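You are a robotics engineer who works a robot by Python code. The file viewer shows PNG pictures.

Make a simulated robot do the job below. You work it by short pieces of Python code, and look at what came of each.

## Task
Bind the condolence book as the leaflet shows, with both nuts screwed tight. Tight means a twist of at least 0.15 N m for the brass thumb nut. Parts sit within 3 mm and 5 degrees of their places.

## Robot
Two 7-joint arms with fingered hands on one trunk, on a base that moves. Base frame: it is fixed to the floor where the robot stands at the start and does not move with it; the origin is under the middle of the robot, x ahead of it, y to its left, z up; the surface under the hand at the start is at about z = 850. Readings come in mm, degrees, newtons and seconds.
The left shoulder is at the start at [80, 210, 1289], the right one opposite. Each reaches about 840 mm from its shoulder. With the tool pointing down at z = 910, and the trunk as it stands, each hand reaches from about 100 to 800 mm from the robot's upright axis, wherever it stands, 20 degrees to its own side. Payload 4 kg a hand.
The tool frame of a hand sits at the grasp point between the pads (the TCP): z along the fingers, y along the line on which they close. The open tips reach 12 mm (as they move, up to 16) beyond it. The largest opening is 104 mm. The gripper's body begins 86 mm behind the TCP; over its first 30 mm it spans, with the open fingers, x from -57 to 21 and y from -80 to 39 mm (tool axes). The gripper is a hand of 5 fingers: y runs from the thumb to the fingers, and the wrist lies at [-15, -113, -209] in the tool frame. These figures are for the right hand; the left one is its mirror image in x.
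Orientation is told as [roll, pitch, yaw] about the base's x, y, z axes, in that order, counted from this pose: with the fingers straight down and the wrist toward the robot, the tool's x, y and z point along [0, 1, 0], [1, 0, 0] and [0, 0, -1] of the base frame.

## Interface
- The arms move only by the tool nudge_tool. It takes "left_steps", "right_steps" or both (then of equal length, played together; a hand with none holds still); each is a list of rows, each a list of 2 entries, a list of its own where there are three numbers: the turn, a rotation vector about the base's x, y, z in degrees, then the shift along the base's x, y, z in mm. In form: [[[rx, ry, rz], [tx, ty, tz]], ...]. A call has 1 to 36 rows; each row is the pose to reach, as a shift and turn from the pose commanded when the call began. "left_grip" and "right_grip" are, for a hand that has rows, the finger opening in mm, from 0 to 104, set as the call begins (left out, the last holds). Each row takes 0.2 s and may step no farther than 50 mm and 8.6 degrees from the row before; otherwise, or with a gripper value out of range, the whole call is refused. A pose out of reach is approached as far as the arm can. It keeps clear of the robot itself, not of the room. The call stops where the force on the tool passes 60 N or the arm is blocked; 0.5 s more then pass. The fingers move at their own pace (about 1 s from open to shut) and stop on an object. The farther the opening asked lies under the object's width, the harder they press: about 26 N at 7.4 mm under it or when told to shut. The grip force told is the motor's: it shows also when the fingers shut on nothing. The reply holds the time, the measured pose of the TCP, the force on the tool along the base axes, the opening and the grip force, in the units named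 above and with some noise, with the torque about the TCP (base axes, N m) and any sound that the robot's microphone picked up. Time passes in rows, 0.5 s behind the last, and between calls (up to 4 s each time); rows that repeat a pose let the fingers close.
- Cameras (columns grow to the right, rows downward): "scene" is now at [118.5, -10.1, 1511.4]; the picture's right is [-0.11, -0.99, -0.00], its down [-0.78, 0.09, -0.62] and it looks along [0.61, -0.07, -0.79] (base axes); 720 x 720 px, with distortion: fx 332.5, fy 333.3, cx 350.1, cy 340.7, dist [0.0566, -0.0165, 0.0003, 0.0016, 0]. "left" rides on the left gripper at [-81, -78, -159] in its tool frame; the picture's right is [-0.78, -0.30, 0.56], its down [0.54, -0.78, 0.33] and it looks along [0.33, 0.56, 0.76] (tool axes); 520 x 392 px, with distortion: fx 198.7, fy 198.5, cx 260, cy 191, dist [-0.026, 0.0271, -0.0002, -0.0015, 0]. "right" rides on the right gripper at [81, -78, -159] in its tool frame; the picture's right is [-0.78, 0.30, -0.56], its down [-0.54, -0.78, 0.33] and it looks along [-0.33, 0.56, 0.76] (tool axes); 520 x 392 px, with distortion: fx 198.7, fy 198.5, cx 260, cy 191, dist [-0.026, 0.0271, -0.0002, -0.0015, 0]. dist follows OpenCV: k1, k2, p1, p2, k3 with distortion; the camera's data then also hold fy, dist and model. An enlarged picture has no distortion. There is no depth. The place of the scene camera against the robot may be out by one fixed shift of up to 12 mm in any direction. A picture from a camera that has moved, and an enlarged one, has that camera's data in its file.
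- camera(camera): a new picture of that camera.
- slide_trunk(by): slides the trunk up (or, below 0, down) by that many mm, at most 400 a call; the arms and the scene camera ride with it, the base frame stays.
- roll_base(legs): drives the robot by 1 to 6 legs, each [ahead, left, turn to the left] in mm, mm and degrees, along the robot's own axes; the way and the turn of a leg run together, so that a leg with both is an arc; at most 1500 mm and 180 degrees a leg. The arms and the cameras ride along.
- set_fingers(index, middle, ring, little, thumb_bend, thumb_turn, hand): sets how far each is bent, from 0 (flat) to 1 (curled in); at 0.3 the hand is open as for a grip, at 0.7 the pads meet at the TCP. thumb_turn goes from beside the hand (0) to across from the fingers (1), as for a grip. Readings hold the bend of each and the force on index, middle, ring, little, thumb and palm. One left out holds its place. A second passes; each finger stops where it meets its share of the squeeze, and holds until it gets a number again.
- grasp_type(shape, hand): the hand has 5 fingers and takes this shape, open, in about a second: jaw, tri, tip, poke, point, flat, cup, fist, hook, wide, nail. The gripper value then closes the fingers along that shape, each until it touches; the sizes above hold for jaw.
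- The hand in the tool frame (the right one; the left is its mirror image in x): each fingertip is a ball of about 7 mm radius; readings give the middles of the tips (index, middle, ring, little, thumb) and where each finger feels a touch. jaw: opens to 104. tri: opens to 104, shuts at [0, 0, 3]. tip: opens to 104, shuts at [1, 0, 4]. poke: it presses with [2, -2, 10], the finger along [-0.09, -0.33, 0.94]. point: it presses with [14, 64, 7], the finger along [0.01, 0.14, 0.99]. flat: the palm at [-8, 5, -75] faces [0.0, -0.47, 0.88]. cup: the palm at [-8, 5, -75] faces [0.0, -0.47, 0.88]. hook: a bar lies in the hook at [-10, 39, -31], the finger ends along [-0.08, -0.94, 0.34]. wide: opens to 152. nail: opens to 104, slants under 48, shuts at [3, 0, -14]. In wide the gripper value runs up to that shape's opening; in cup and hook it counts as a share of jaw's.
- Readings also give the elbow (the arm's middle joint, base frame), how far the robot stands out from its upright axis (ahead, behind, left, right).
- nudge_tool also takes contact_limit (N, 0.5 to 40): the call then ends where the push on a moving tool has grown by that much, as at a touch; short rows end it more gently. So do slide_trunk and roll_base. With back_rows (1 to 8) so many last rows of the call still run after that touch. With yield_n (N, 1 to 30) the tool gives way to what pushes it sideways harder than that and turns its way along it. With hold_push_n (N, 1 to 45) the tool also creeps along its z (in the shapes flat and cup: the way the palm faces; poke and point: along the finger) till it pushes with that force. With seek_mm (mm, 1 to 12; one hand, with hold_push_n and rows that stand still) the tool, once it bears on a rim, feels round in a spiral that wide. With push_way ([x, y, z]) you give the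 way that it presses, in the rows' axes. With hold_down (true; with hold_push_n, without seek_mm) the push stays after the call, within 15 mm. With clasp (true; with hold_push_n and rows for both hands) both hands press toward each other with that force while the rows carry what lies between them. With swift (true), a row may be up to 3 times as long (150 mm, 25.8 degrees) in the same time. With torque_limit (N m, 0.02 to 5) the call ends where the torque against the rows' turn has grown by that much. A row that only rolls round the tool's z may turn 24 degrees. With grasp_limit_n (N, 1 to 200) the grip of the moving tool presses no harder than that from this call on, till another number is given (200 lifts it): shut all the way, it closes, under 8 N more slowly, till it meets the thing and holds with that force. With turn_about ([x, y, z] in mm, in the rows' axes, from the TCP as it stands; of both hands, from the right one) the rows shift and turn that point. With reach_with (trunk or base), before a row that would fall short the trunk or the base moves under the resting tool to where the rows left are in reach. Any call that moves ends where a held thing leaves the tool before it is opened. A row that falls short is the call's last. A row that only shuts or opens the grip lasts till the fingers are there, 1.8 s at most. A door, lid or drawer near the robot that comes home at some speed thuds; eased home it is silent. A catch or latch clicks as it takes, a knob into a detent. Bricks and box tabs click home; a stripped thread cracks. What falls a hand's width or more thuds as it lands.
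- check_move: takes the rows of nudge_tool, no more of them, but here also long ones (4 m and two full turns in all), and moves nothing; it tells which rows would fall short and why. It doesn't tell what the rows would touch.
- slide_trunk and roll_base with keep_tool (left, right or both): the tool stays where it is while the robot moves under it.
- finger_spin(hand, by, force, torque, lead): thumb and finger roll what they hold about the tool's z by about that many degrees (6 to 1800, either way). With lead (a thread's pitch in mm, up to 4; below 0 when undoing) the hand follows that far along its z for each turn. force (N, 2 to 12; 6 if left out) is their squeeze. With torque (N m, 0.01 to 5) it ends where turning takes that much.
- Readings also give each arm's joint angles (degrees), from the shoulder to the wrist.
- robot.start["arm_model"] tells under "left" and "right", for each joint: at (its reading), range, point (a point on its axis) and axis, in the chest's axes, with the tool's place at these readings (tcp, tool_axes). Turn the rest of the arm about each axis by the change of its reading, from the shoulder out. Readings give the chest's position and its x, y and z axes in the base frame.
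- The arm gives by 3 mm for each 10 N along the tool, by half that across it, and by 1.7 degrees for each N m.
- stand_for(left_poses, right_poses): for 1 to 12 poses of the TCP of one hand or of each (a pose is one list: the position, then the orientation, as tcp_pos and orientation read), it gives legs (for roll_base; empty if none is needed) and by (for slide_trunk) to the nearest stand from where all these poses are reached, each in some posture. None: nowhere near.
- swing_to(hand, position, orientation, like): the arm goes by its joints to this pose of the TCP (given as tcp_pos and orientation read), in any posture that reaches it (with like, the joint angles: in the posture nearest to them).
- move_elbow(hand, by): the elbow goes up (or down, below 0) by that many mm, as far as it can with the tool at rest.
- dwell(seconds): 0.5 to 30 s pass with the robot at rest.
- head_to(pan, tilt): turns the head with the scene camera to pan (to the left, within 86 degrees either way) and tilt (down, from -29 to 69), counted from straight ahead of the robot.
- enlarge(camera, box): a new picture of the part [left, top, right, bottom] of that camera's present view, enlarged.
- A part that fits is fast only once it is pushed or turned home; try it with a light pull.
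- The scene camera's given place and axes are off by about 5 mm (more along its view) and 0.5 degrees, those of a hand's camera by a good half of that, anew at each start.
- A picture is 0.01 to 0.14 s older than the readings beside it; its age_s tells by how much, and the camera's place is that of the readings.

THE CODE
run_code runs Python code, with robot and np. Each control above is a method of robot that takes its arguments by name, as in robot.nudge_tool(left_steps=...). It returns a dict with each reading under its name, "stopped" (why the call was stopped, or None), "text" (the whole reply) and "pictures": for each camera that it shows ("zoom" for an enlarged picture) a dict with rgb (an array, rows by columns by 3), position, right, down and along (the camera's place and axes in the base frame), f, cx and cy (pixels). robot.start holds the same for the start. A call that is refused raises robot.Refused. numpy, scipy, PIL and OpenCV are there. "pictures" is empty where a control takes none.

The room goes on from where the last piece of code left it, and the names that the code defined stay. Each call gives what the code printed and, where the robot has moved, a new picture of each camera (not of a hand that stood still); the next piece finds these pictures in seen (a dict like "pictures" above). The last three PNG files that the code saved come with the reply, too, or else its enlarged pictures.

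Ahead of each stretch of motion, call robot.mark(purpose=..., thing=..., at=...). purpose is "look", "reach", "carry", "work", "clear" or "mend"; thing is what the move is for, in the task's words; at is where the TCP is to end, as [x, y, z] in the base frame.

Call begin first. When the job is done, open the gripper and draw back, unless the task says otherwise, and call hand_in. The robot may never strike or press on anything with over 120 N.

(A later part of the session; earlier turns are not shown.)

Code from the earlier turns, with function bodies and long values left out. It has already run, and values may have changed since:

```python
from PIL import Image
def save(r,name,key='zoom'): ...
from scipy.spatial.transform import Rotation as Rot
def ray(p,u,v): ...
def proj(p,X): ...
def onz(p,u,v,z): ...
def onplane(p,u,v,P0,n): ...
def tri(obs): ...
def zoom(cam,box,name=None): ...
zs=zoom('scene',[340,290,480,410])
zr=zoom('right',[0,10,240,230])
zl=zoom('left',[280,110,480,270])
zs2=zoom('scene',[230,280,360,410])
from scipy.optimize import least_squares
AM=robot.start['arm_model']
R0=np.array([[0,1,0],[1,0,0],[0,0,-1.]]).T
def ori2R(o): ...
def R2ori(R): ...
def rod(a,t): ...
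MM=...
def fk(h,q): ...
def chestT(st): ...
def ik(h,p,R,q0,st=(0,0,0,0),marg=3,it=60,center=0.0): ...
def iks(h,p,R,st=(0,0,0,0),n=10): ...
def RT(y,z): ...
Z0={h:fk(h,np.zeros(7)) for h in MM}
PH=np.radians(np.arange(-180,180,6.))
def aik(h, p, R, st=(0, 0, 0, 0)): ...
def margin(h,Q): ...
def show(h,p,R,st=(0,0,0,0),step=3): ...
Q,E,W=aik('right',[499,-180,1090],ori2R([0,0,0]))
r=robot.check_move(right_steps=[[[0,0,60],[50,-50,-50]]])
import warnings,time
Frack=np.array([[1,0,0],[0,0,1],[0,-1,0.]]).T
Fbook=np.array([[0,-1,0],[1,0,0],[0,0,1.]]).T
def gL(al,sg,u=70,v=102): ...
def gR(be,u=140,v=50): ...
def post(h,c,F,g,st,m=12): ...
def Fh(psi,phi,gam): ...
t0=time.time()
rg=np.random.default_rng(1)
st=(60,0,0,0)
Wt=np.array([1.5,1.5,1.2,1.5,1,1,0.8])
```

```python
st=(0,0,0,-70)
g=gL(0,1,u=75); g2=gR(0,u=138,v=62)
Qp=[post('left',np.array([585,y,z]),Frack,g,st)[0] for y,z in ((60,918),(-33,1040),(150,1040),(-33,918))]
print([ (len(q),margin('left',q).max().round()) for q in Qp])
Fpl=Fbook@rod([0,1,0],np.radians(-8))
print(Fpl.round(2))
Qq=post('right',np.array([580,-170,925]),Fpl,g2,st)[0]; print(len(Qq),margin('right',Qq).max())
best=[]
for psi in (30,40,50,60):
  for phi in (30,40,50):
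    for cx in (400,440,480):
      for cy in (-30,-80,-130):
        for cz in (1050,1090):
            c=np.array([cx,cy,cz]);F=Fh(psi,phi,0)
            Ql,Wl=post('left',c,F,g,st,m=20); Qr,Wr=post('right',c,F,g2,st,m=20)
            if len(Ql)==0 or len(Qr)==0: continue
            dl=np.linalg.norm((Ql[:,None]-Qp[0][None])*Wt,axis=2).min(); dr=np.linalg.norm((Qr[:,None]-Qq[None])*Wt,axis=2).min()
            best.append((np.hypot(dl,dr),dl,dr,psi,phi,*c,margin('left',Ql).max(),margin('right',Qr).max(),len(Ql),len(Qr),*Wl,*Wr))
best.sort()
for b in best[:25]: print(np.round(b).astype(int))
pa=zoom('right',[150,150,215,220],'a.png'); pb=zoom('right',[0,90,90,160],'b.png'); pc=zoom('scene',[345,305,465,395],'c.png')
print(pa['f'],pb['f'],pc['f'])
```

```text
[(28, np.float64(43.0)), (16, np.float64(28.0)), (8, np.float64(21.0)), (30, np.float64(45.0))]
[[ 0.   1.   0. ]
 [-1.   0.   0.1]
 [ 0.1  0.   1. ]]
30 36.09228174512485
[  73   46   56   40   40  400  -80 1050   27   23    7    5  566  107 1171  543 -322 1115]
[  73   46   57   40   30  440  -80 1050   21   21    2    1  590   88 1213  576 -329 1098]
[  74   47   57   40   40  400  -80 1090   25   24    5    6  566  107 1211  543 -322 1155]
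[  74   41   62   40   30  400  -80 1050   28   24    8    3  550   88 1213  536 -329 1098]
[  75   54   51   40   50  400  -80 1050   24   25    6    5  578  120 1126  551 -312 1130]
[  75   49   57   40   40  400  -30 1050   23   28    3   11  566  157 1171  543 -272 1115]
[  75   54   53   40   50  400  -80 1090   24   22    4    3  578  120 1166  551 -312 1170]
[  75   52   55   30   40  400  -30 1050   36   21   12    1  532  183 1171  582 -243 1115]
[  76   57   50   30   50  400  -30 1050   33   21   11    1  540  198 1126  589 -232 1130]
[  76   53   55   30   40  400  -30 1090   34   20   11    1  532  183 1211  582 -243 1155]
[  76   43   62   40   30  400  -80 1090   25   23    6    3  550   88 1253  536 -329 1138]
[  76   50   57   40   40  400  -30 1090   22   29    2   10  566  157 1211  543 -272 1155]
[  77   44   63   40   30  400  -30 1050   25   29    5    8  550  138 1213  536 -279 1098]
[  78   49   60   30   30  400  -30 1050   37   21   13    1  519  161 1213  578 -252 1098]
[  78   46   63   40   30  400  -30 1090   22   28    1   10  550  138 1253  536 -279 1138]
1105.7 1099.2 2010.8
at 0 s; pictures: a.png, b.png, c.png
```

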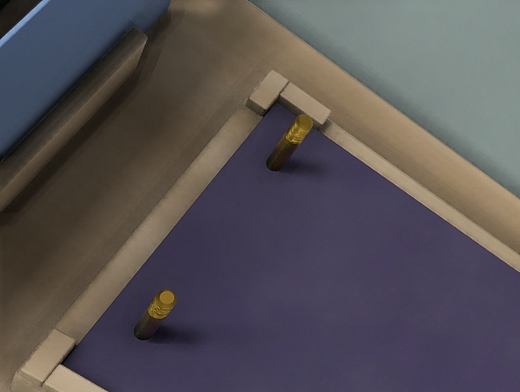

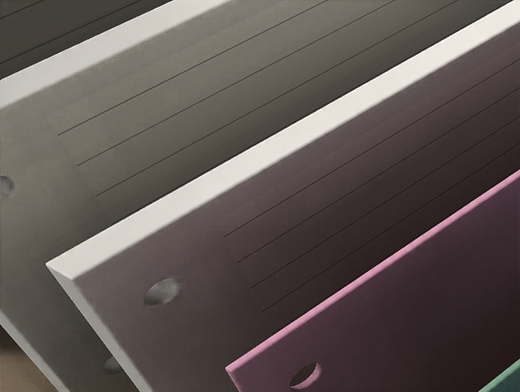

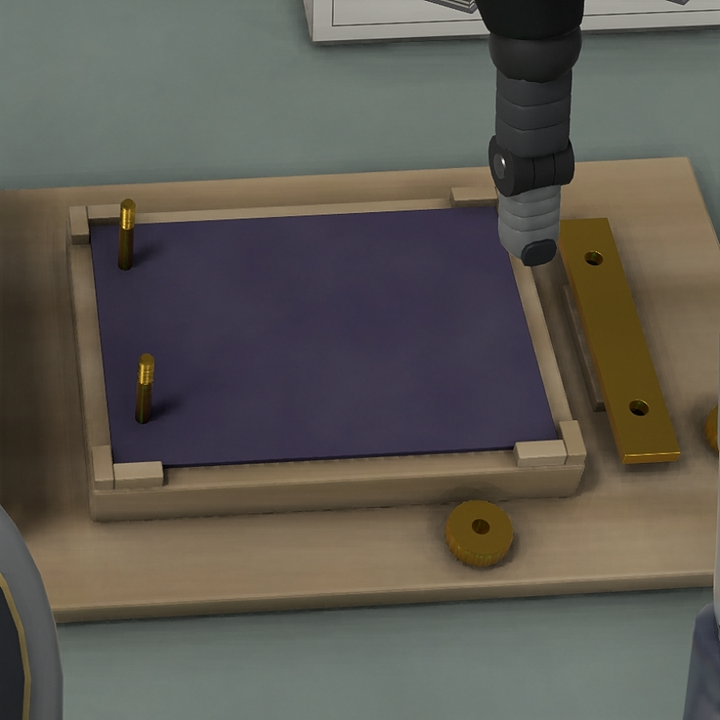

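```python
YAW=-3.0
Rz=lambda a: rod([0,0,1],np.radians(a))
Rx=lambda a: rod([1,0,0],np.radians(a))
Ry=lambda a: rod([0,1,0],np.radians(a))
Fr=Rz(YAW)@Frack; Fb=Rz(YAW)@Fbook
RLpick=Fr@g[1]; print(R2ori(RLpick))
cH=np.array([410,-60,1055.]); FH=Fh(38,40,0)
pLH=cH+FH@g[0]; RLH=FH@g[1]; pRH=cH+FH@g2[0]; RRH=FH@g2[1]
pRpre=pRH-RRH[:,2]*65
print(pLH,R2ori(RLH),pRH,R2ori(RRH),pRpre)
def bestq(h,p,R,st,ref=None):
    Q,E,W=aik(h,p,R,st); m=margin(h,Q)
    sc=-m if ref is None else np.linalg.norm(Q-ref,axis=1)
    k=np.argmin(sc); return Q[k],E[k],m[k]
pL0=np.array([579,61,1055.])
qL,E,m=bestq('left',pL0,RLpick,st,np.array([20,70,-60,60,85,-75,-70])); print(qL,E,m)
print(bestq('left',pLH,RLH,st,qL))
qR,E,m=bestq('right',pRpre,RRH,st,np.array([36,60,-58,46,100,-93,64])); print(qR,E,m)
print(bestq('right',pRH,RRH,st,qR))
c,C=chestT(st)
for h,q1 in (('left',qL),('right',qR)):
    q0=MM[h]['at']
    for s_ in np.linspace(0,1,6):
        t,R,P,A=fk(h,q0+(q1-q0)*s_); print(h,t+c,'elb',P[3]+c,'wr',P[5]+c)
```

```text
[  0.   0. -93.]
[ 421.7  -32.8 1089.1] [   0.  -40. -128.] [ 455.5  -91.9 1058.4] [90. 40. 52.] [ 506.7 -131.9 1058.4]
[ 17.9  80.9 -58.4  51.9  95.4 -91.  -60.5] [ 356.5  317.4 1162.2] 24.03070582652758
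(array([  13.5,   63.3,  -48.9,   60.9,  124.3, -101.3,  -74.8]), array([ 332.9,  286.4, 1073.8]), np.float64(13.710208137700349))
[  28.2   67.   -50.5   37.4  112.  -111.6   27.4] [ 313.2 -350.4 1091.7] 3.402403657023399
(array([  34.4,   57.4,  -51.9,   60.5,  111.8, -105.4,   39.4]), array([ 276. , -360.6, 1048.7]), np.float64(9.644953323094327))
left [ 482.   180.3 1135.1] elb [ 289.9   26.2 1107.8] wr [ 367.6  195.4 1343.8]
left [ 560.6  123.1 1227.6] elb [ 327.4   74.9 1114.3] wr [ 394.5  159.2 1394.9]
left [ 591.1   47.8 1253.2] elb [ 354.4  131.6 1123. ] wr [ 428.9  116.9 1413.8]
left [ 596.2    2.2 1204.3] elb [ 368.7  193.5 1134. ] wr [ 480.    89.8 1393.3]
left [ 588.1   10.6 1123.3] elb [ 369.3  256.9 1147.3] wr [ 543.5  103.5 1338.3]
left [ 579.8   62.9 1055.5] elb [ 356.3  318.1 1162.6] wr [ 600.  175. 1265.]
right [ 497.  -178.  1046.1] elb [ 262.2 -215.8  980.2] wr [ 382.5 -192.9 1254.8]
right [ 505.  -120.5 1020.1] elb [ 281.8 -238.2  998.2] wr [ 447.8 -183.7 1242.9]
right [ 491.5  -89.  1002.7] elb [ 297.3 -263.9 1018.5] wr [ 507.2 -186.9 1219.6]
right [ 476.7  -81.9 1003.7] elb [ 307.9 -291.9 1041.1] wr [ 557.8 -210.7 1187.3]
right [ 478.7  -95.7 1024.3] elb [ 313.2 -321.2 1065.6] wr [ 594.9 -260.7 1151.4]
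right [ 506.3 -132.9 1058.9] elb [ 313.  -350.8 1091.9] wr [ 612.1 -337.7 1120.3]
at 0 s; pictures: none, as the robot has not moved
```

```python
cH=np.array([400,-65,1055.]); FH=Fh(40,40,0)
pLH=cH+FH@g[0]; RLH=FH@g[1]; pRH=cH+FH@g2[0]; RRH=FH@g2[1]
def show2(h,p,R,st):
    Q,E,W=aik(h,p,R,st); ok=(Q[:,5]<0)&(Q[:,1]>0)&((E[:,1]>170) if h=='left' else (E[:,1]<-240))
    print(h,np.array(p).round(),'wrist',W.round())
    o=np.argsort(E[ok][:,2])
    for q,e in list(zip(Q[ok][o],E[ok][o]))[::3]: print('     ',q.round(0),'elb',e.round(0),'m',round(margin(h,q)))
show2('left',[579,61,962],RLpick,st)
show2('left',[560,61,1090],RLpick,st)
show2('left',pLH,RLH,st)
show2('right',pRH-RRH[:,2]*40,RRH,st)
show2('right',[578,-230,935],Fpl@g2[1],st)
```

```text
left [579  61 962] wrist [ 600.  174. 1171.]
      [  -6.   59.    3.   52.   36. -106.  -78.] elb [ 326.  186. 1048.] m 9
      [   1.   59.  -11.   52.   48. -103.  -74.] elb [ 329.  217. 1049.] m 12
      [  9.  62. -31.  52.  65. -96. -69.] elb [ 333.  261. 1064.] m 19
      [ 16.  67. -50.  52.  81. -89. -67.] elb [ 338.  299. 1091.] m 26
      [ 20.  74. -68.  52.  97. -81. -67.] elb [ 344.  325. 1129.] m 34
      [ 22.  81. -84.  52. 114. -74. -69.] elb [ 349.  339. 1173.] m 41
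      [  21.   89. -101.   52.  132.  -67.  -73.] elb [ 353.  339. 1219.] m 32
      [  19.   97. -117.   52.  151.  -62.  -80.] elb [ 356.  324. 1263.] m 13
left [ 560   61 1090] wrist [ 581.  174. 1299.]
      [   1.   71.  -10.   57.   53. -115.  -61.] elb [ 358.  218. 1103.] m 0
      [   9.   73.  -29.   57.   70. -107.  -57.] elb [ 359.  265. 1119.] m 8
      [ 16.  79. -46.  57.  87. -99. -55.] elb [ 357.  306. 1148.] m 16
      [ 21.  86. -63.  57. 102. -91. -56.] elb [ 353.  336. 1189.] m 24
      [ 24.  94. -78.  57. 119. -83. -59.] elb [ 347.  351. 1236.] m 30
      [ 25. 103. -94.  57. 135. -76. -64.] elb [ 339.  351. 1286.] m 21
      [  23.  111. -110.   57.  153.  -71.  -71.] elb [ 330.  336. 1334.] m 11
left [ 413.  -38. 1089.] wrist [ 566.  122. 1176.]
      [   0.   56.  -22.   61.  105. -113.  -69.] elb [ 319.  220. 1037.] m 2
      [  10.   61.  -42.   61.  119. -105.  -73.] elb [ 330.  267. 1060.] m 10
      [ 16.  68. -60.  61. 134. -97. -78.] elb [ 340.  303. 1098.] m 18
      [ 20.  76. -77.  61. 149. -92. -85.] elb [ 349.  326. 1145.] m 15
      [  15.  103. -124.   61. -164.  -88. -112.] elb [ 358.  301. 1297.] m 0
      [   8.  110. -141.   61. -148.  -92. -120.] elb [ 354.  263. 1335.] m 6
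right [ 475. -124. 1058.] wrist [ 573. -333. 1120.]
      [  29.   55.  -33.   54.   98. -115.   38.] elb [ 284. -333. 1037.] m 0
      [  36.   61.  -53.   54.  114. -107.   35.] elb [ 280. -372. 1065.] m 8
      [  40.   68.  -71.   54.  129. -100.   31.] elb [ 281. -401. 1103.] m 15
      [ 42.  76. -88.  54. 144. -95.  25.] elb [ 286. -417. 1148.] m 20
      [  41.   84. -103.   54.  160.  -91.   18.] elb [ 295. -419. 1195.] m 4
right [ 578 -230  935] wrist [ 563. -421. 1076.]
      [  24.   54.    0.   42.   44. -111.   77.] elb [ 292. -302. 1027.] m 4
      [  18.   54.   14.   42.   31. -113.   73.] elb [ 303. -278. 1029.] m 2
      [  32.   55.  -21.   42.   62. -106.   81.] elb [ 278. -338. 1033.] m 9
      [  38.   58.  -42.   42.   79. -100.   83.] elb [ 268. -372. 1050.] m 15
      [ 43.  63. -61.  42.  96. -93.  83.] elb [ 263. -401. 1077.] m 22
      [ 45.  69. -79.  42. 113. -87.  82.] elb [ 264. -421. 1111.] m 28
      [ 46.  76. -96.  42. 130. -82.  78.] elb [ 271. -430. 1148.] m 33
      [  44.   82. -112.   42.  148.  -77.   73.] elb [ 283. -429. 1186.] m 16
      [ 10.  91. 140.  42. -99. -92.  42.] elb [ 379. -248. 1239.] m 7
at 0 s; pictures: none, as the robot has not moved
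```

```python
def brief(r,hs=('left','right')):
    print('t',r['time'],'stopped:',r['stopped'])
    for h in hs:
        if h+'_tcp_pos' in r: print(' ',h,np.array(r[h+'_tcp_pos']),np.array(r[h+'_orientation']),'F',np.array(r[h+'_contact_force']),'T',r[h+'_torque'],'w',r[h+'_width'],'g',r[h+'_grip_force'],'ff',r[h+'_finger forces'],'\n      q',np.round(r[h+'_joint angles']),'elb',np.round(r[h+'_elbow']))
    known=('time','left_','right_','trunk travel','robot x','stands out','chest','head pan')
    for l in r['text'].split('\n'):
        if l.strip() and not l.startswith(known): print('  >>',l)
    global last; last=r
robot.mark(purpose='reach',thing='first paper block',at=[579,61,1035])
r=robot.swing_to(hand='left',position=[579,61,1105],orientation=R2ori(RLpick).tolist(),like=[21,82,-68,55,104,-84,-60]); brief(r,['left'])
pRpre=pRH-RRH[:,2]*45
robot.mark(purpose='reach',thing='first paper block',at=pRpre.round().tolist())
r=robot.swing_to(hand='right',position=(pRpre+[0,0,70]).tolist(),orientation=R2ori(RRH).tolist(),like=[42,72,-80,54,136,-97,28]); brief(r,['right'])
robot.mark(purpose='reach',thing='first paper block',at=[579,61,1035])
r=robot.slide_trunk(by=-70); brief(r); print(r['chest position'])
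```

```text
t 4.4 stopped: None
  left [ 579.8   60.7 1105.5] [ -0.1   0.3 -93.3] F [-0.1  0.3 -0.1] T [-0.03, 0.02, -0.01] w 103.7 g 0.1 ff [0.0, 0.0, 0.1, 0.0, 0.0, 0.1] 
      q [ 20.  81. -64.  53. 100. -88. -61.] elb [ 352.  327. 1234.]
t 8.4 stopped: None
  right [ 478.8 -126.6 1127.9] [90.1 40.1 50.2] F [0.6 0.5 0.4] T [-0.01, 0.01, 0.0] w 103.6 g 0.1 ff [0.0, 0.0, 0.1, 0.0, 0.0, 0.0] 
      q [ 40.  70. -74.  53. 132. -99.  30.] elb [ 282. -406. 1180.]
t 9.8 stopped: None
  left [ 577.9   61.5 1035.6] [ -0.1   0.4 -93.3] F [ 0.9 -0.1  0.1] T [0.01, 0.02, 0.01] w 103.7 g 0.1 ff [0.0, 0.0, 0.0, 0.0, 0.1, 0.0] 
      q [ 20.  81. -64.  54.  99. -87. -61.] elb [ 349.  329. 1167.]
  right [ 478.9 -127.4 1060.5] [90.1 40.1 50.2] F [0.1 0.5 0.4] T [-0.02, 0.01, 0.01] w 103.6 g 0.0 ff [0.0, 0.0, 0.0, 0.1, 0.0, 0.0] 
      q [ 40.  70. -75.  53. 132. -99.  30.] elb [ 285. -405. 1115.]
[3.7, 0.6, 1220.6]
at 10 s; pictures: scene, right, left
```

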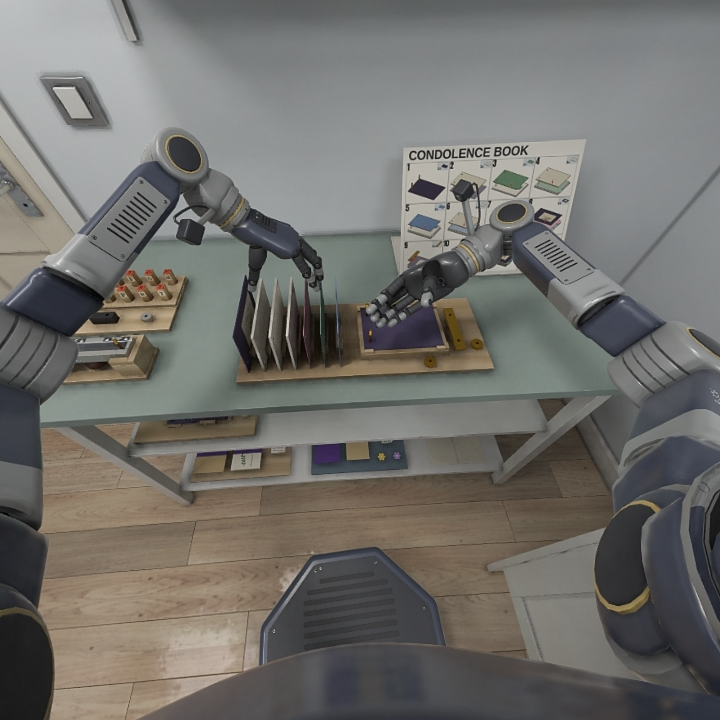

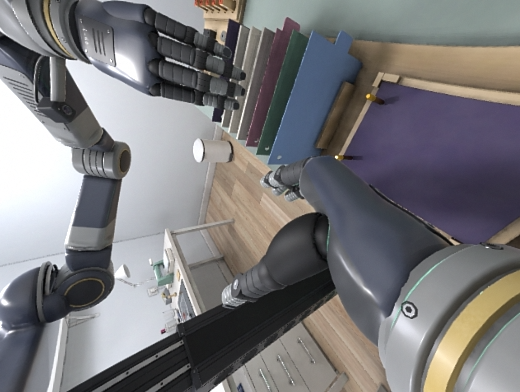

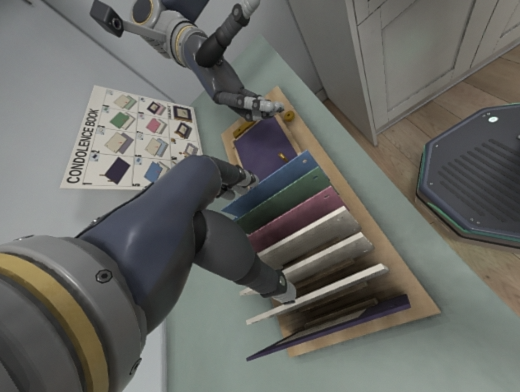

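```python
S1=dict(seen)
za=zoom('left',[85,80,215,195]); 
Image.fromarray(za['rgb']).rotate(-90,expand=True).resize((784,1040),Image.LANCZOS).save('a.png')
zb=zoom('scene',[395,135,590,285],'b.png')
zc=zoom('left',[135,90,205,165]); Image.fromarray(zc['rgb']).rotate(-90,expand=True).resize((784,1040),Image.LANCZOS).save('c.png')
```

```text
at 10 s; pictures: a.png, b.png, c.png
```

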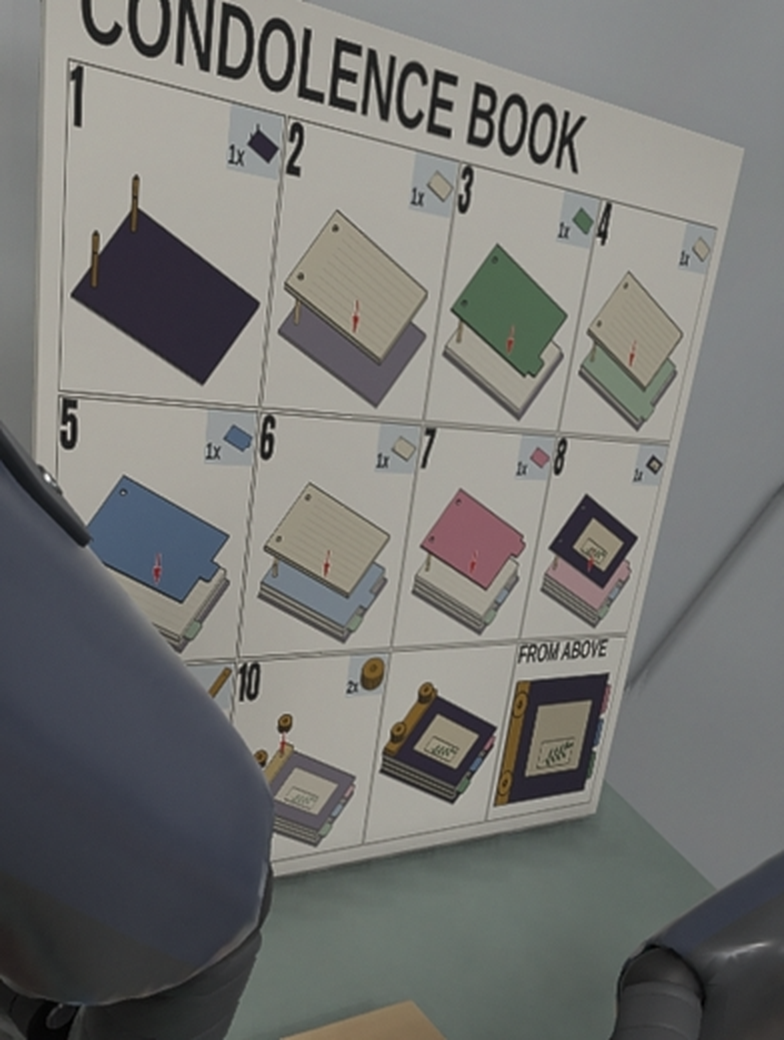

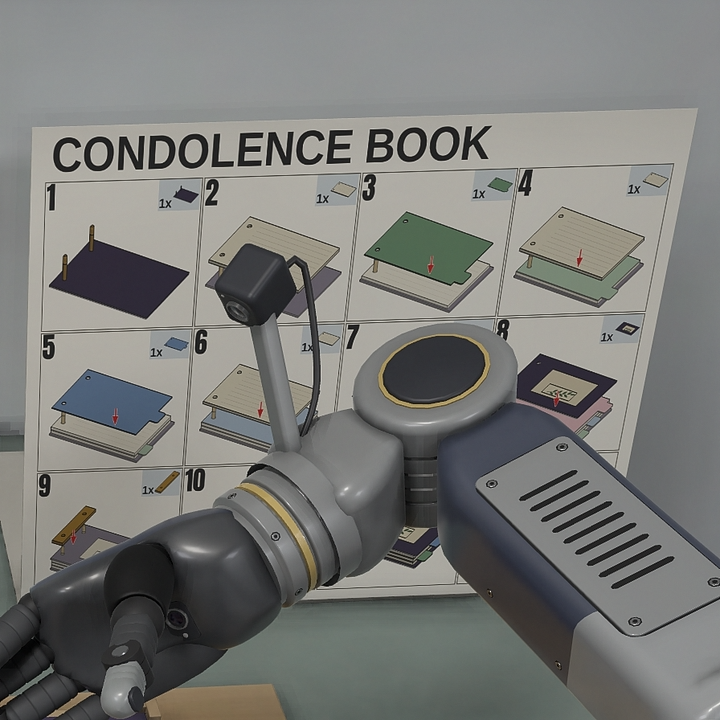

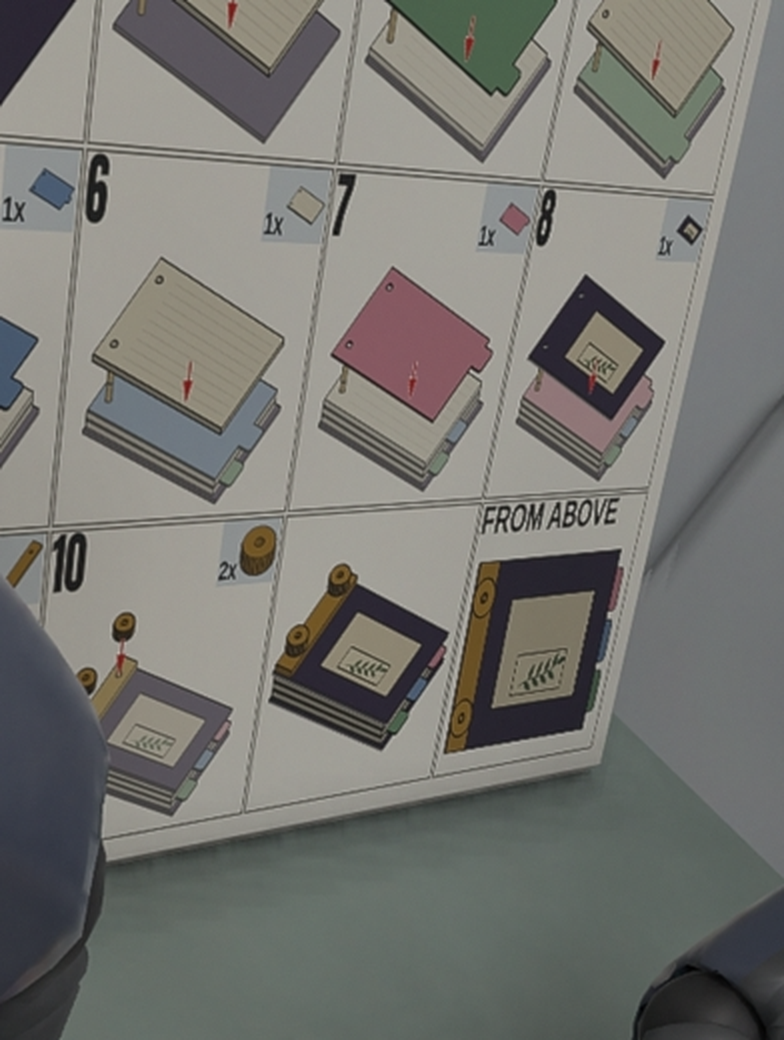

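```python
def big(p,name,k=2):
    im=Image.fromarray(p['rgb']); im.resize((im.width*k,im.height*k),Image.BICUBIC).save(name)
A1=zoom('left',[215,135,425,370]); big(A1,'a.png')
A2=zoom('right',[215,10,395,175]); big(A2,'b.png')
A3=zoom('scene',[230,265,385,385],'c.png')
```

```text
at 10 s; pictures: a.png, b.png, c.png
```

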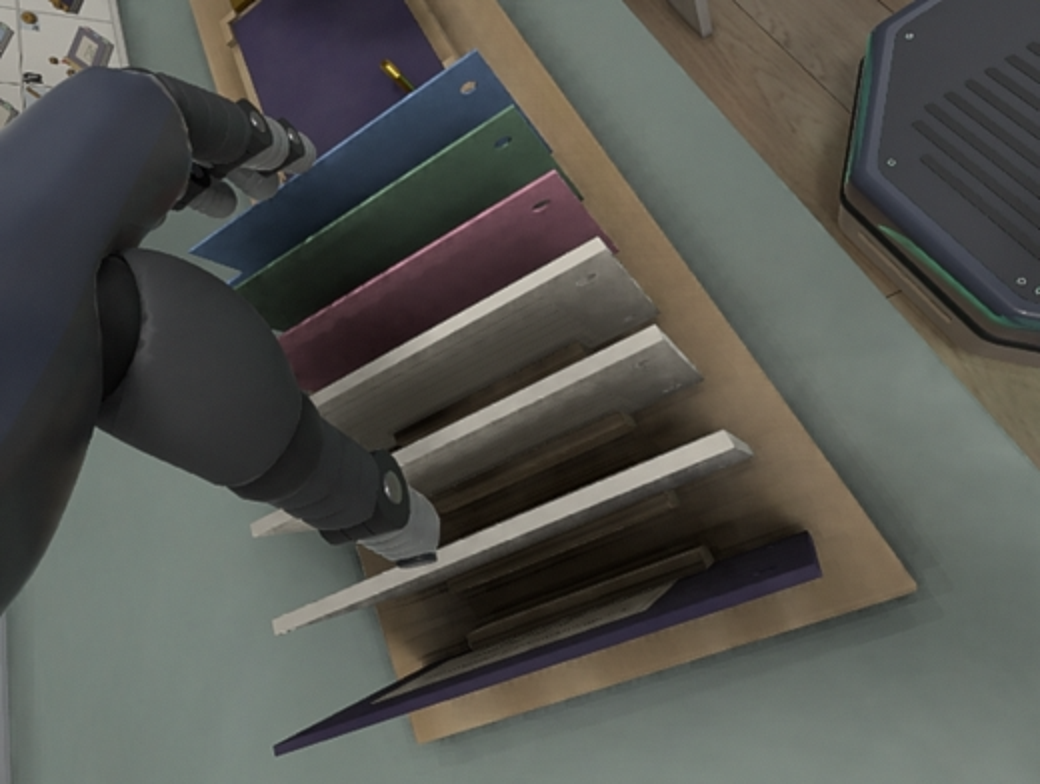

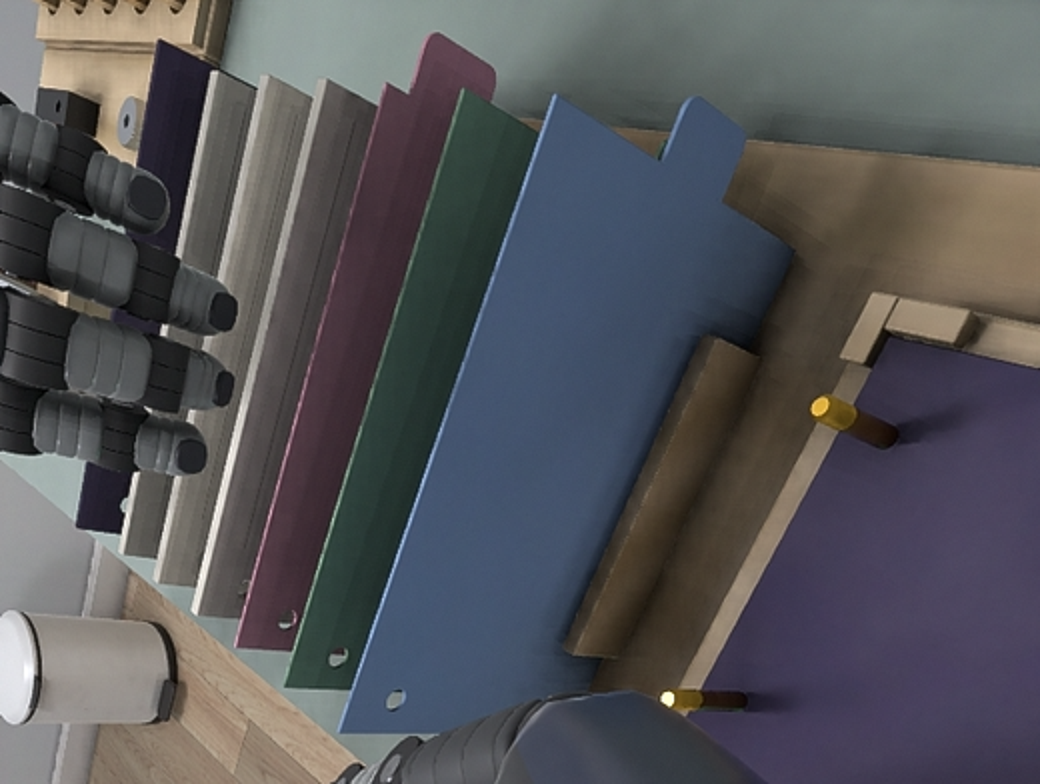

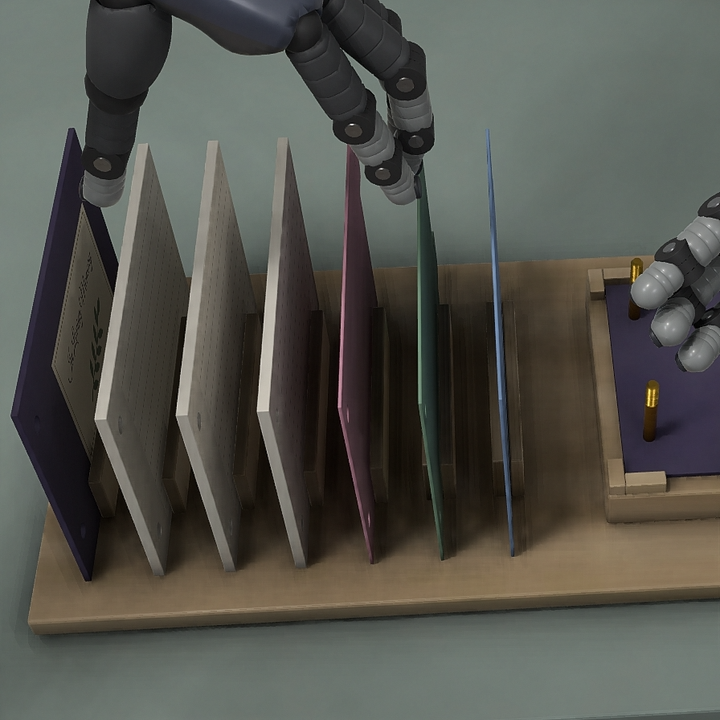

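```python
OBS=[]; KNOWN={}
def add(p,cam,d,k=1,sig=1.5):
    pp={kk:v for kk,v in p.items() if kk!='rgb'}
    for n,(u,v) in d.items(): OBS.append((pp,cam,n,(u+0.5)/k-0.5,(v+0.5)/k-0.5,sig))
add(zs,'scene',dict(pF=(136,224),pN=(151,357)))
add(zs2,'scene',dict(bF=(589,100),bN=(604,413),gF=(512,103),gN=(515,418),kN=(428,424),f1=(362,109),f2=(284,112),f3=(206,116),cF=(127,99)))
add(zr,'right',dict(pF=(353,287),pN=(308,343),bF=(329,194),bN=(194,322),gF=(298,171),gN=(146,291),kN=(94,261),kF=(267,146),f1=(233,119),f2=(197,91),f3=(158,61),cF=(121,17)),sig=1)
add(pa,'right',dict(pF=(305,121),pN=(167,297)))
add(zl,'left',dict(pF=(389,39),pN=(466,104),bF=(269,23),bN=(418,177),gF=(231,46),gN=(363,203),kN=(313,226),f1=(160,89),f2=(128,109),f3=(96,128),cF=(63,138)),sig=1)
add(A1,'left',dict(bN=(475,51),gN=(514,106),kN=(555,170),n1=(602,243),n2=(659,331),n3=(729,437),bF=(191,251),f2=(251,531),f3=(275,628),cF=(275,750),pN=(386,65),hb=(467,88),hg=(503,143),hk=(541,207)),k=2,sig=1)
add(A2,'right',dict(bF=(556,94),gF=(463,88),kF=(388,83),f1=(323,80),f2=(265,76),f3=(215,72),cF=(159,41),bN=(340,732),gN=(286,687),kN=(236,647),n1=(196,612),n2=(158,581),n3=(122,553),cN=(77,527),pF=(820,406),pN=(668,698),hb=(396,699),hg=(338,657),hk=(288,619)),k=2,sig=1)
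add(A3,'scene',dict(cF=(72,128),cN=(13,415),f3=(142,144),n3=(101,418),f2=(213,141),n2=(182,415),f1=(284,138),n1=(264,411),kN=(340,406),gN=(420,403),bF=(488,129),bN=(500,398),pN=(653,383),pF=(637,260)))
def tips(r,h):
    return np.array(r[h+'_tcp_pos'])+np.array(r[h+'_fingertips'])@ori2R(r[h+'_orientation']).T
TL,TR=tips(last,'left'),tips(last,'right'); print(proj(A3,TL),proj(A3,TR),proj(A2,TL)*2,proj(A1,TL)*2)
KNOWN.update(lt1=TL[4],li1=TL[0],ri1=TR[0],rm1=TR[1],rr1=TR[2])
add(A3,'scene',dict(lt1=(103,189),li1=(399,188),ri1=(652,289),rm1=(673,326),rr1=(697,353)),sig=4)
CAL={c:np.zeros(6) for c in ('scene','left','right')}
def corr(p,cam,x=None):
    x=CAL[cam] if x is None else x
    B=np.stack([p['right'],p['down'],p['along']],1); B2=B@Rot.from_rotvec(np.radians(x[3:])).as_matrix()
    q=dict(p); q.update(position=np.array(p['position'])+B@x[:3],right=B2[:,0],down=B2[:,1],along=B2[:,2]); return q
PT={}
def BA(verbose=True):
    names=sorted({o[2] for o in OBS if o[2] not in KNOWN and sum(oo[2]==o[2] for oo in OBS)>1})
    X0=[tri([(o[0],o[3],o[4]) for o in OBS if o[2]==n])[0] for n in names]
    cams=list(CAL); pri=np.r_[[8,8,9,.5,.5,.5],[3,3,3,.3,.3,.3],[3,3,3,.3,.3,.3]]
    use=[o for o in OBS if o[2] in names or o[2] in KNOWN]
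    def f(x):
        out=[x[:18]/pri]; P=dict(zip(names,x[18:].reshape(-1,3))); P.update(KNOWN); cache={}
        for p,cam,n,u,v,sg in use:
            if id(p) not in cache: i=cams.index(cam); cache[id(p)]=corr(p,cam,x[6*i:6*i+6])
            out.append((proj(cache[id(p)],P[n])[0]-[u,v])/sg)
        return np.concatenate(out)
    s=least_squares(f,np.r_[np.zeros(18),np.ravel(X0)],loss='soft_l1',f_scale=1.5)
    for i,c in enumerate(cams): CAL[c]=s.x[6*i:6*i+6]
    PT.update(zip(names,s.x[18:].reshape(-1,3)))
    rr=f(s.x)[18:].reshape(-1,2)
    if verbose:
        print({c:np.round(v,2).tolist() for c,v in CAL.items()},'rms',np.sqrt((rr**2).mean()))
        print([(o[1],o[2],r_.round(1).tolist()) for o,r_ in zip(use,rr) if np.abs(r_).max()>2])
BA()
for n in PT: print(n,PT[n])
```

```text
[[389.7 183.2]
 [394.9 156.5]
 [395.5 116.5]
 [385.7  56.9]
 [ 86.  180.9]] [[651.3 286.9]
 [669.8 325.5]
 [701.2 352.4]
 [745.3 351.2]
 [920.1 247.8]] [[177.1 452.4]
 [196.2 391.2]
 [197.9 308.7]
 [138.1 217.9]
 [ 16.7 337.6]] [[299.1 155.5]
 [263.8 177.4]
 [216.6 199.7]
 [151.5 209.9]
 [411.9 525.6]]
{'scene': [0.05, 0.07, -15.3, -0.06, -0.14, 0.35], 'left': [-1.5, 1.27, -1.42, 0.47, 0.26, -0.25], 'right': [0.82, -0.68, 3.03, -0.07, -0.25, 0.09]} rms 0.4855065471775908
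[('right', 'bN', [-0.3, -2.2])]
bF [663.6 -38.3 976.1]
bN [501.8 -29.2 976.9]
cF [680.2 151.6 982.9]
cN [511.5 161.6 983. ]
f1 [668.9  56.1 976.3]
f2 [670.9  88.1 976.4]
f3 [672.9 120.4 976. ]
gF [665.2  -6.4 976.4]
gN [503.6   3.  976.6]
hb [513.6 -30.5 959. ]
hg [514.9   2.1 958.4]
hk [517.   34.3 957.9]
kF [667.3  24.8 976.2]
kN [505.2  34.6 976.9]
n1 [507.1  65.1 976.6]
n2 [508.9  97.1 976.5]
n3 [510.5 129.1 977.1]
pF [ 618.9 -103.2  927. ]
pN [543.3 -98.9 927.3]
at 10 s; pictures: none, as the robot has not moved
```

```python
from scipy.spatial.transform import Slerp
from scipy.interpolate import PchipInterpolator
YAW=-3.25; Fr=Rz(YAW)@Frack; Fb=Rz(YAW)@Fbook; RLpick=Fr@g[1]
def pose(h,r=None):
    r=r or last; return np.array(r[h+'_tcp_pos']),ori2R(r[h+'_orientation'])
def rv(R): return Rot.from_matrix(R).as_rotvec(degrees=True)
def path(h,keys,n,start=None):
    # keys: (row, position, rotation); smooth monotone curve through them, resting at both ends
    p0,Rr=start or pose(h)
    T=[-1,0]+[k[0] for k in keys]; V=[np.zeros(6)]*2+[np.r_[rv(k[2]@Rr.T),np.array(k[1])-p0] for k in keys]
    T.append(max(n,T[-1])+1); V.append(V[-1])
    X=PchipInterpolator(T,np.array(V))(np.arange(1,n+1))
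    return [[x[:3].round(3).tolist(),x[3:].round(2).tolist()] for x in X]
def absrows(h,rows,start=None):
    p0,Rr=start or pose(h); return [(p0+np.array(t),Rot.from_rotvec(w,degrees=True).as_matrix()@Rr) for w,t in rows]
def steps(rows):
    W=Rot.from_rotvec([[0,0,0]]+[r_[0] for r_ in rows],degrees=True); T=np.array([[0,0,0]]+[r_[1] for r_ in rows])
    return np.linalg.norm(np.diff(T,axis=0),axis=1).max().round(1),np.degrees((W[1:]*W[:-1].inv()).magnitude()).max().round(1)
def cz(cam,box,name=None,k=None):
    p=zoom(cam,box); 
    if name: big(p,name,k or (1 if cam=='scene' else 2))
    return corr(p,cam)
def aim(cam,X,half,name=None):
    p=corr(robot.camera(camera=cam)['pictures'][cam],cam); u,v=proj(p,X)[0]; H,W=p['rgb'].shape[:2]; hv=half*H/W
    u=np.clip(u,half,W-half); v=np.clip(v,hv,H-hv)
    return cz(cam,[u-half,v-hv,u+half,v+hv],name)
print(robot.camera(camera='scene').keys())
pk=PT['n1']+(PT['f1']-PT['n1'])*75/162
robot.mark(purpose='reach',thing='first paper block',at=[round(pk[0]),round(pk[1]),963])
rows=path('left',[(6,[pk[0],pk[1],995],RLpick)],6); print(steps(rows))
r=robot.nudge_tool(left_steps=rows,left_grip=16); brief(r,['left']); print(r['left_fingertips'])
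B1=aim('scene',[pk[0],pk[1],1010],60,'a.png'); B2=aim('left',[pk[0],pk[1],985],70,'b.png')
```

```text
dict_keys(['stopped', 'text', 'taken', 'pictures'])
(np.float64(9.8), np.float64(0.1))
t 11.9 stopped: None
  left [582.3  59.9 993.9] [ -0.2  -0.1 -93.2] F [-1.3 -0.4  0.1] T [0.01, -0.01, 0.02] w 15.4 g 0.0 ff [0.0, 0.0, 0.1, 0.0, 0.1, 0.0] 
      q [ 19.  76. -65.  52.  97. -84. -65.] elb [ 343.  323. 1142.]
  >> left joints allow a turn about the tool's z of: [40.0, -200.0]
[[-6.1, 15.3, 4.4], [10.7, 15.4, 4.2], [26.7, 16.1, 0.3], [43.3, 17.6, -12.5], [-0.6, -16.9, 2.7]]
at 12 s; pictures: scene, left, a.png, b.png
```

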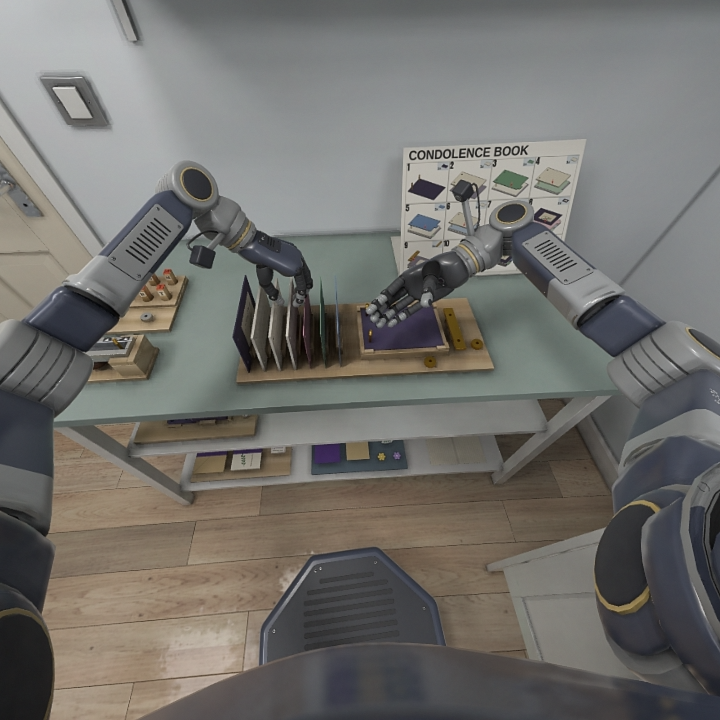

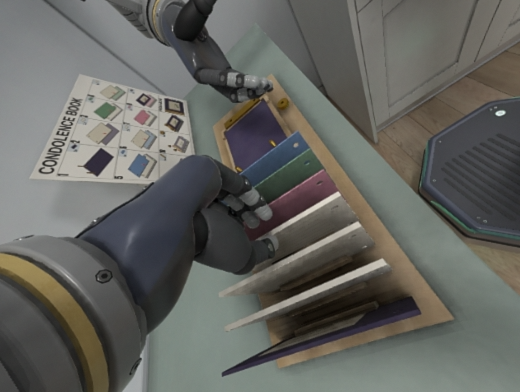

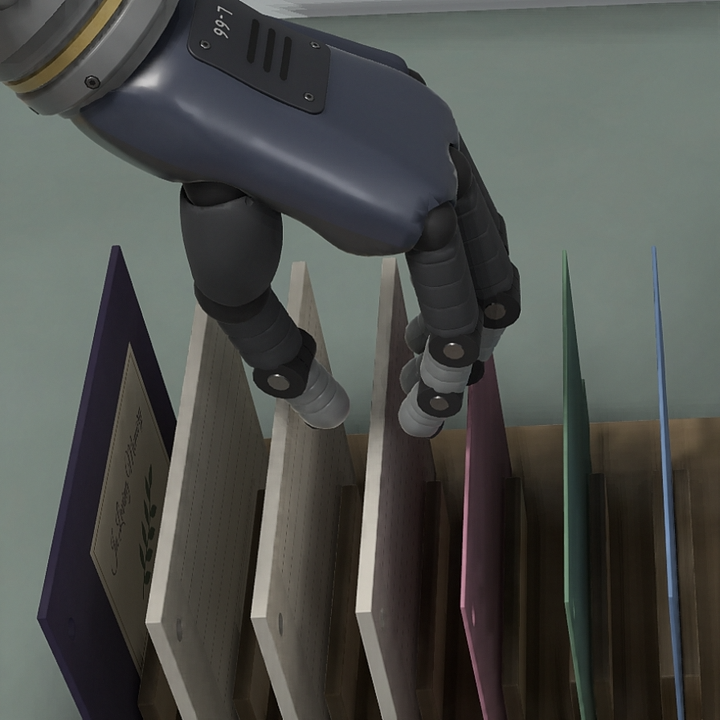

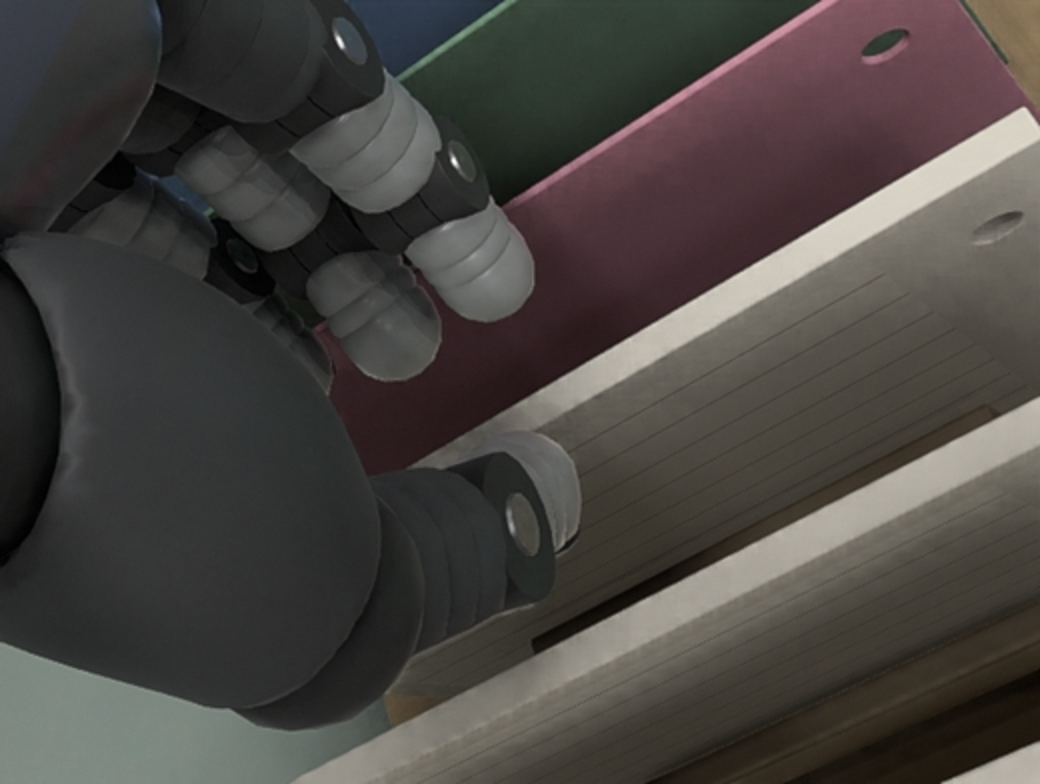

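```python
p0,Rr=pose('left')
for n,a,b in (('thumbIP',(279,381),(521,524)),('idxDIP',(440,403),(459,161)),('idxPIP',(454,350),(349,41)),('idxtip',(421,418),(487,273)),('thumbtip',(327,408),(530,478))):
    X,e=tri([(B1,*a),(B2,b[0]/2,b[1]/2)]); print(n,X,(X-p0)@Rr,e)
print(proj(B1,tips(last,'left')),proj(B2,tips(last,'left'))*2)
print(proj(B1,[PT['n1'],PT['f1'],PT['n2'],PT['kN']]),proj(B2,[PT['n1'],PT['hk']])*2)
for n,a,x in (('midPIP',(496,311),591),('midPIP outer',(520,305),591),('thumb outer IP',(254,378),582),('thumb outer dist',(297,410),582),('thumb MCP outer',(197,300),582),('idx knuckle outer',(455,215),576),('idxPIP outer',(478,348),576),('idxDIP outer',(462,402),576)):
    X=onplane(B1,*a,[x,60,990],Rr[:,0]); print(n,(X-p0)@Rr)
```

```text
thumbIP [ 577.6   86.6 1008.9] [ -6.2 -26.3 -15. ] [0.3, 0.3]
idxDIP [ 568.6   36.9 1002.5] [-12.4  23.7  -8.5] [0.6, 0.6]
idxPIP [ 565.8   29.7 1027.2] [-14.9  31.1 -33.2] [0.5, 0.5]
idxtip [577.6  44.7 987.5] [-3.8 15.4  6.4] [0.6, 0.6]
thumbtip [582.7  74.7 990.3] [ -0.4 -14.8   3.6] [0.3, 0.3]
[[420.5 417.1]
 [422.8 380.1]
 [425.2 337.5]
 [426.5 274.3]
 [320.7 406.1]] [[496.6 262.8]
 [402.6 320.6]
 [300.5 364. ]
 [154.3 391.7]
 [535.  492.1]]
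[[364.  611.5]
 [389.7 258.4]
 [258.8 616.8]
 [463.6 606.2]] [[1034.4  121.9]
 [ 887.6   46.9]]
midPIP [  8.7  42.7 -26.3]
midPIP outer [  8.7  50.4 -28.3]
thumb outer IP [ -0.3 -35.7 -10.8]
thumb outer dist [ -0.3 -24.8   4.3]
thumb MCP outer [ -0.3 -46.3 -44.5]
idx knuckle outer [ -6.3  36.4 -77.8]
idxPIP outer [ -6.3  37.2 -24.9]
idxDIP outer [-6.3 29.5 -1.7]
at 12 s; pictures: none, as the robot has not moved
```

```python
pk=PT['n1']+(PT['f1']-PT['n1'])*81/162; print(pk)
robot.mark(purpose='reach',thing='first paper block',at=[round(pk[0]),round(pk[1]),969])
r=robot.grasp_type(shape='tip',hand='left'); brief(r,['left']); print(r['left_fingertips'],r['left_bend'])
rows=path('left',[(5,[pk[0]+1,pk[1],993],RLpick)],5)
r=robot.nudge_tool(left_steps=rows,left_grip=12); brief(r,['left']); print(r['left_fingertips'],r['left_bend'])
B1=aim('scene',[pk[0],pk[1],1000],60,'a.png'); B2=aim('left',[pk[0],pk[1],985],70,'b.png')
```

```text
[588.   60.6 976.5]
t 12.8 stopped: None
  left [582.4  60.  994.1] [ -0.2  -0.1 -93.2] F [ 0.6  0.8 -0.3] T [-0.05, 0.01, -0.04] w 102.6 g 0.0 ff [0.1, 0.0, 0.0, 0.1, 0.0, 0.0] 
      q [ 19.  76. -65.  52.  97. -84. -65.] elb [ 343.  323. 1142.]
[[-0.2, 58.3, 3.1], [9.1, -4.8, -42.6], [25.0, -7.4, -52.7], [35.8, -8.7, -58.0], [0.2, -57.5, 1.9]] [0.31, 0.91, 0.94, 0.93, 0.3, 0.97]
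t 15.9 stopped: None
  left [590.3  61.4 993.2] [  0.2  -0.2 -93.2] F [-0.4 -0.2 -0.2] T [-0.05, 0.04, -0.01] w 12.2 g 0.1 ff [0.0, 0.1, 0.1, 0.0, 0.0, 0.0] 
      q [ 19.  77. -64.  50.  97. -84. -66.] elb [ 350.  321. 1144.]
  >> left joints allow a turn about the tool's z of: [40.0, -200.0]
[[-1.0, 12.2, 4.8], [9.5, -3.6, -46.9], [24.6, -6.9, -55.3], [37.2, -7.6, -61.7], [-0.4, -14.4, 3.2]] [0.65, 0.93, 0.95, 0.96, 0.65, 1.0]
at 16 s; pictures: scene, left, a.png, b.png
```

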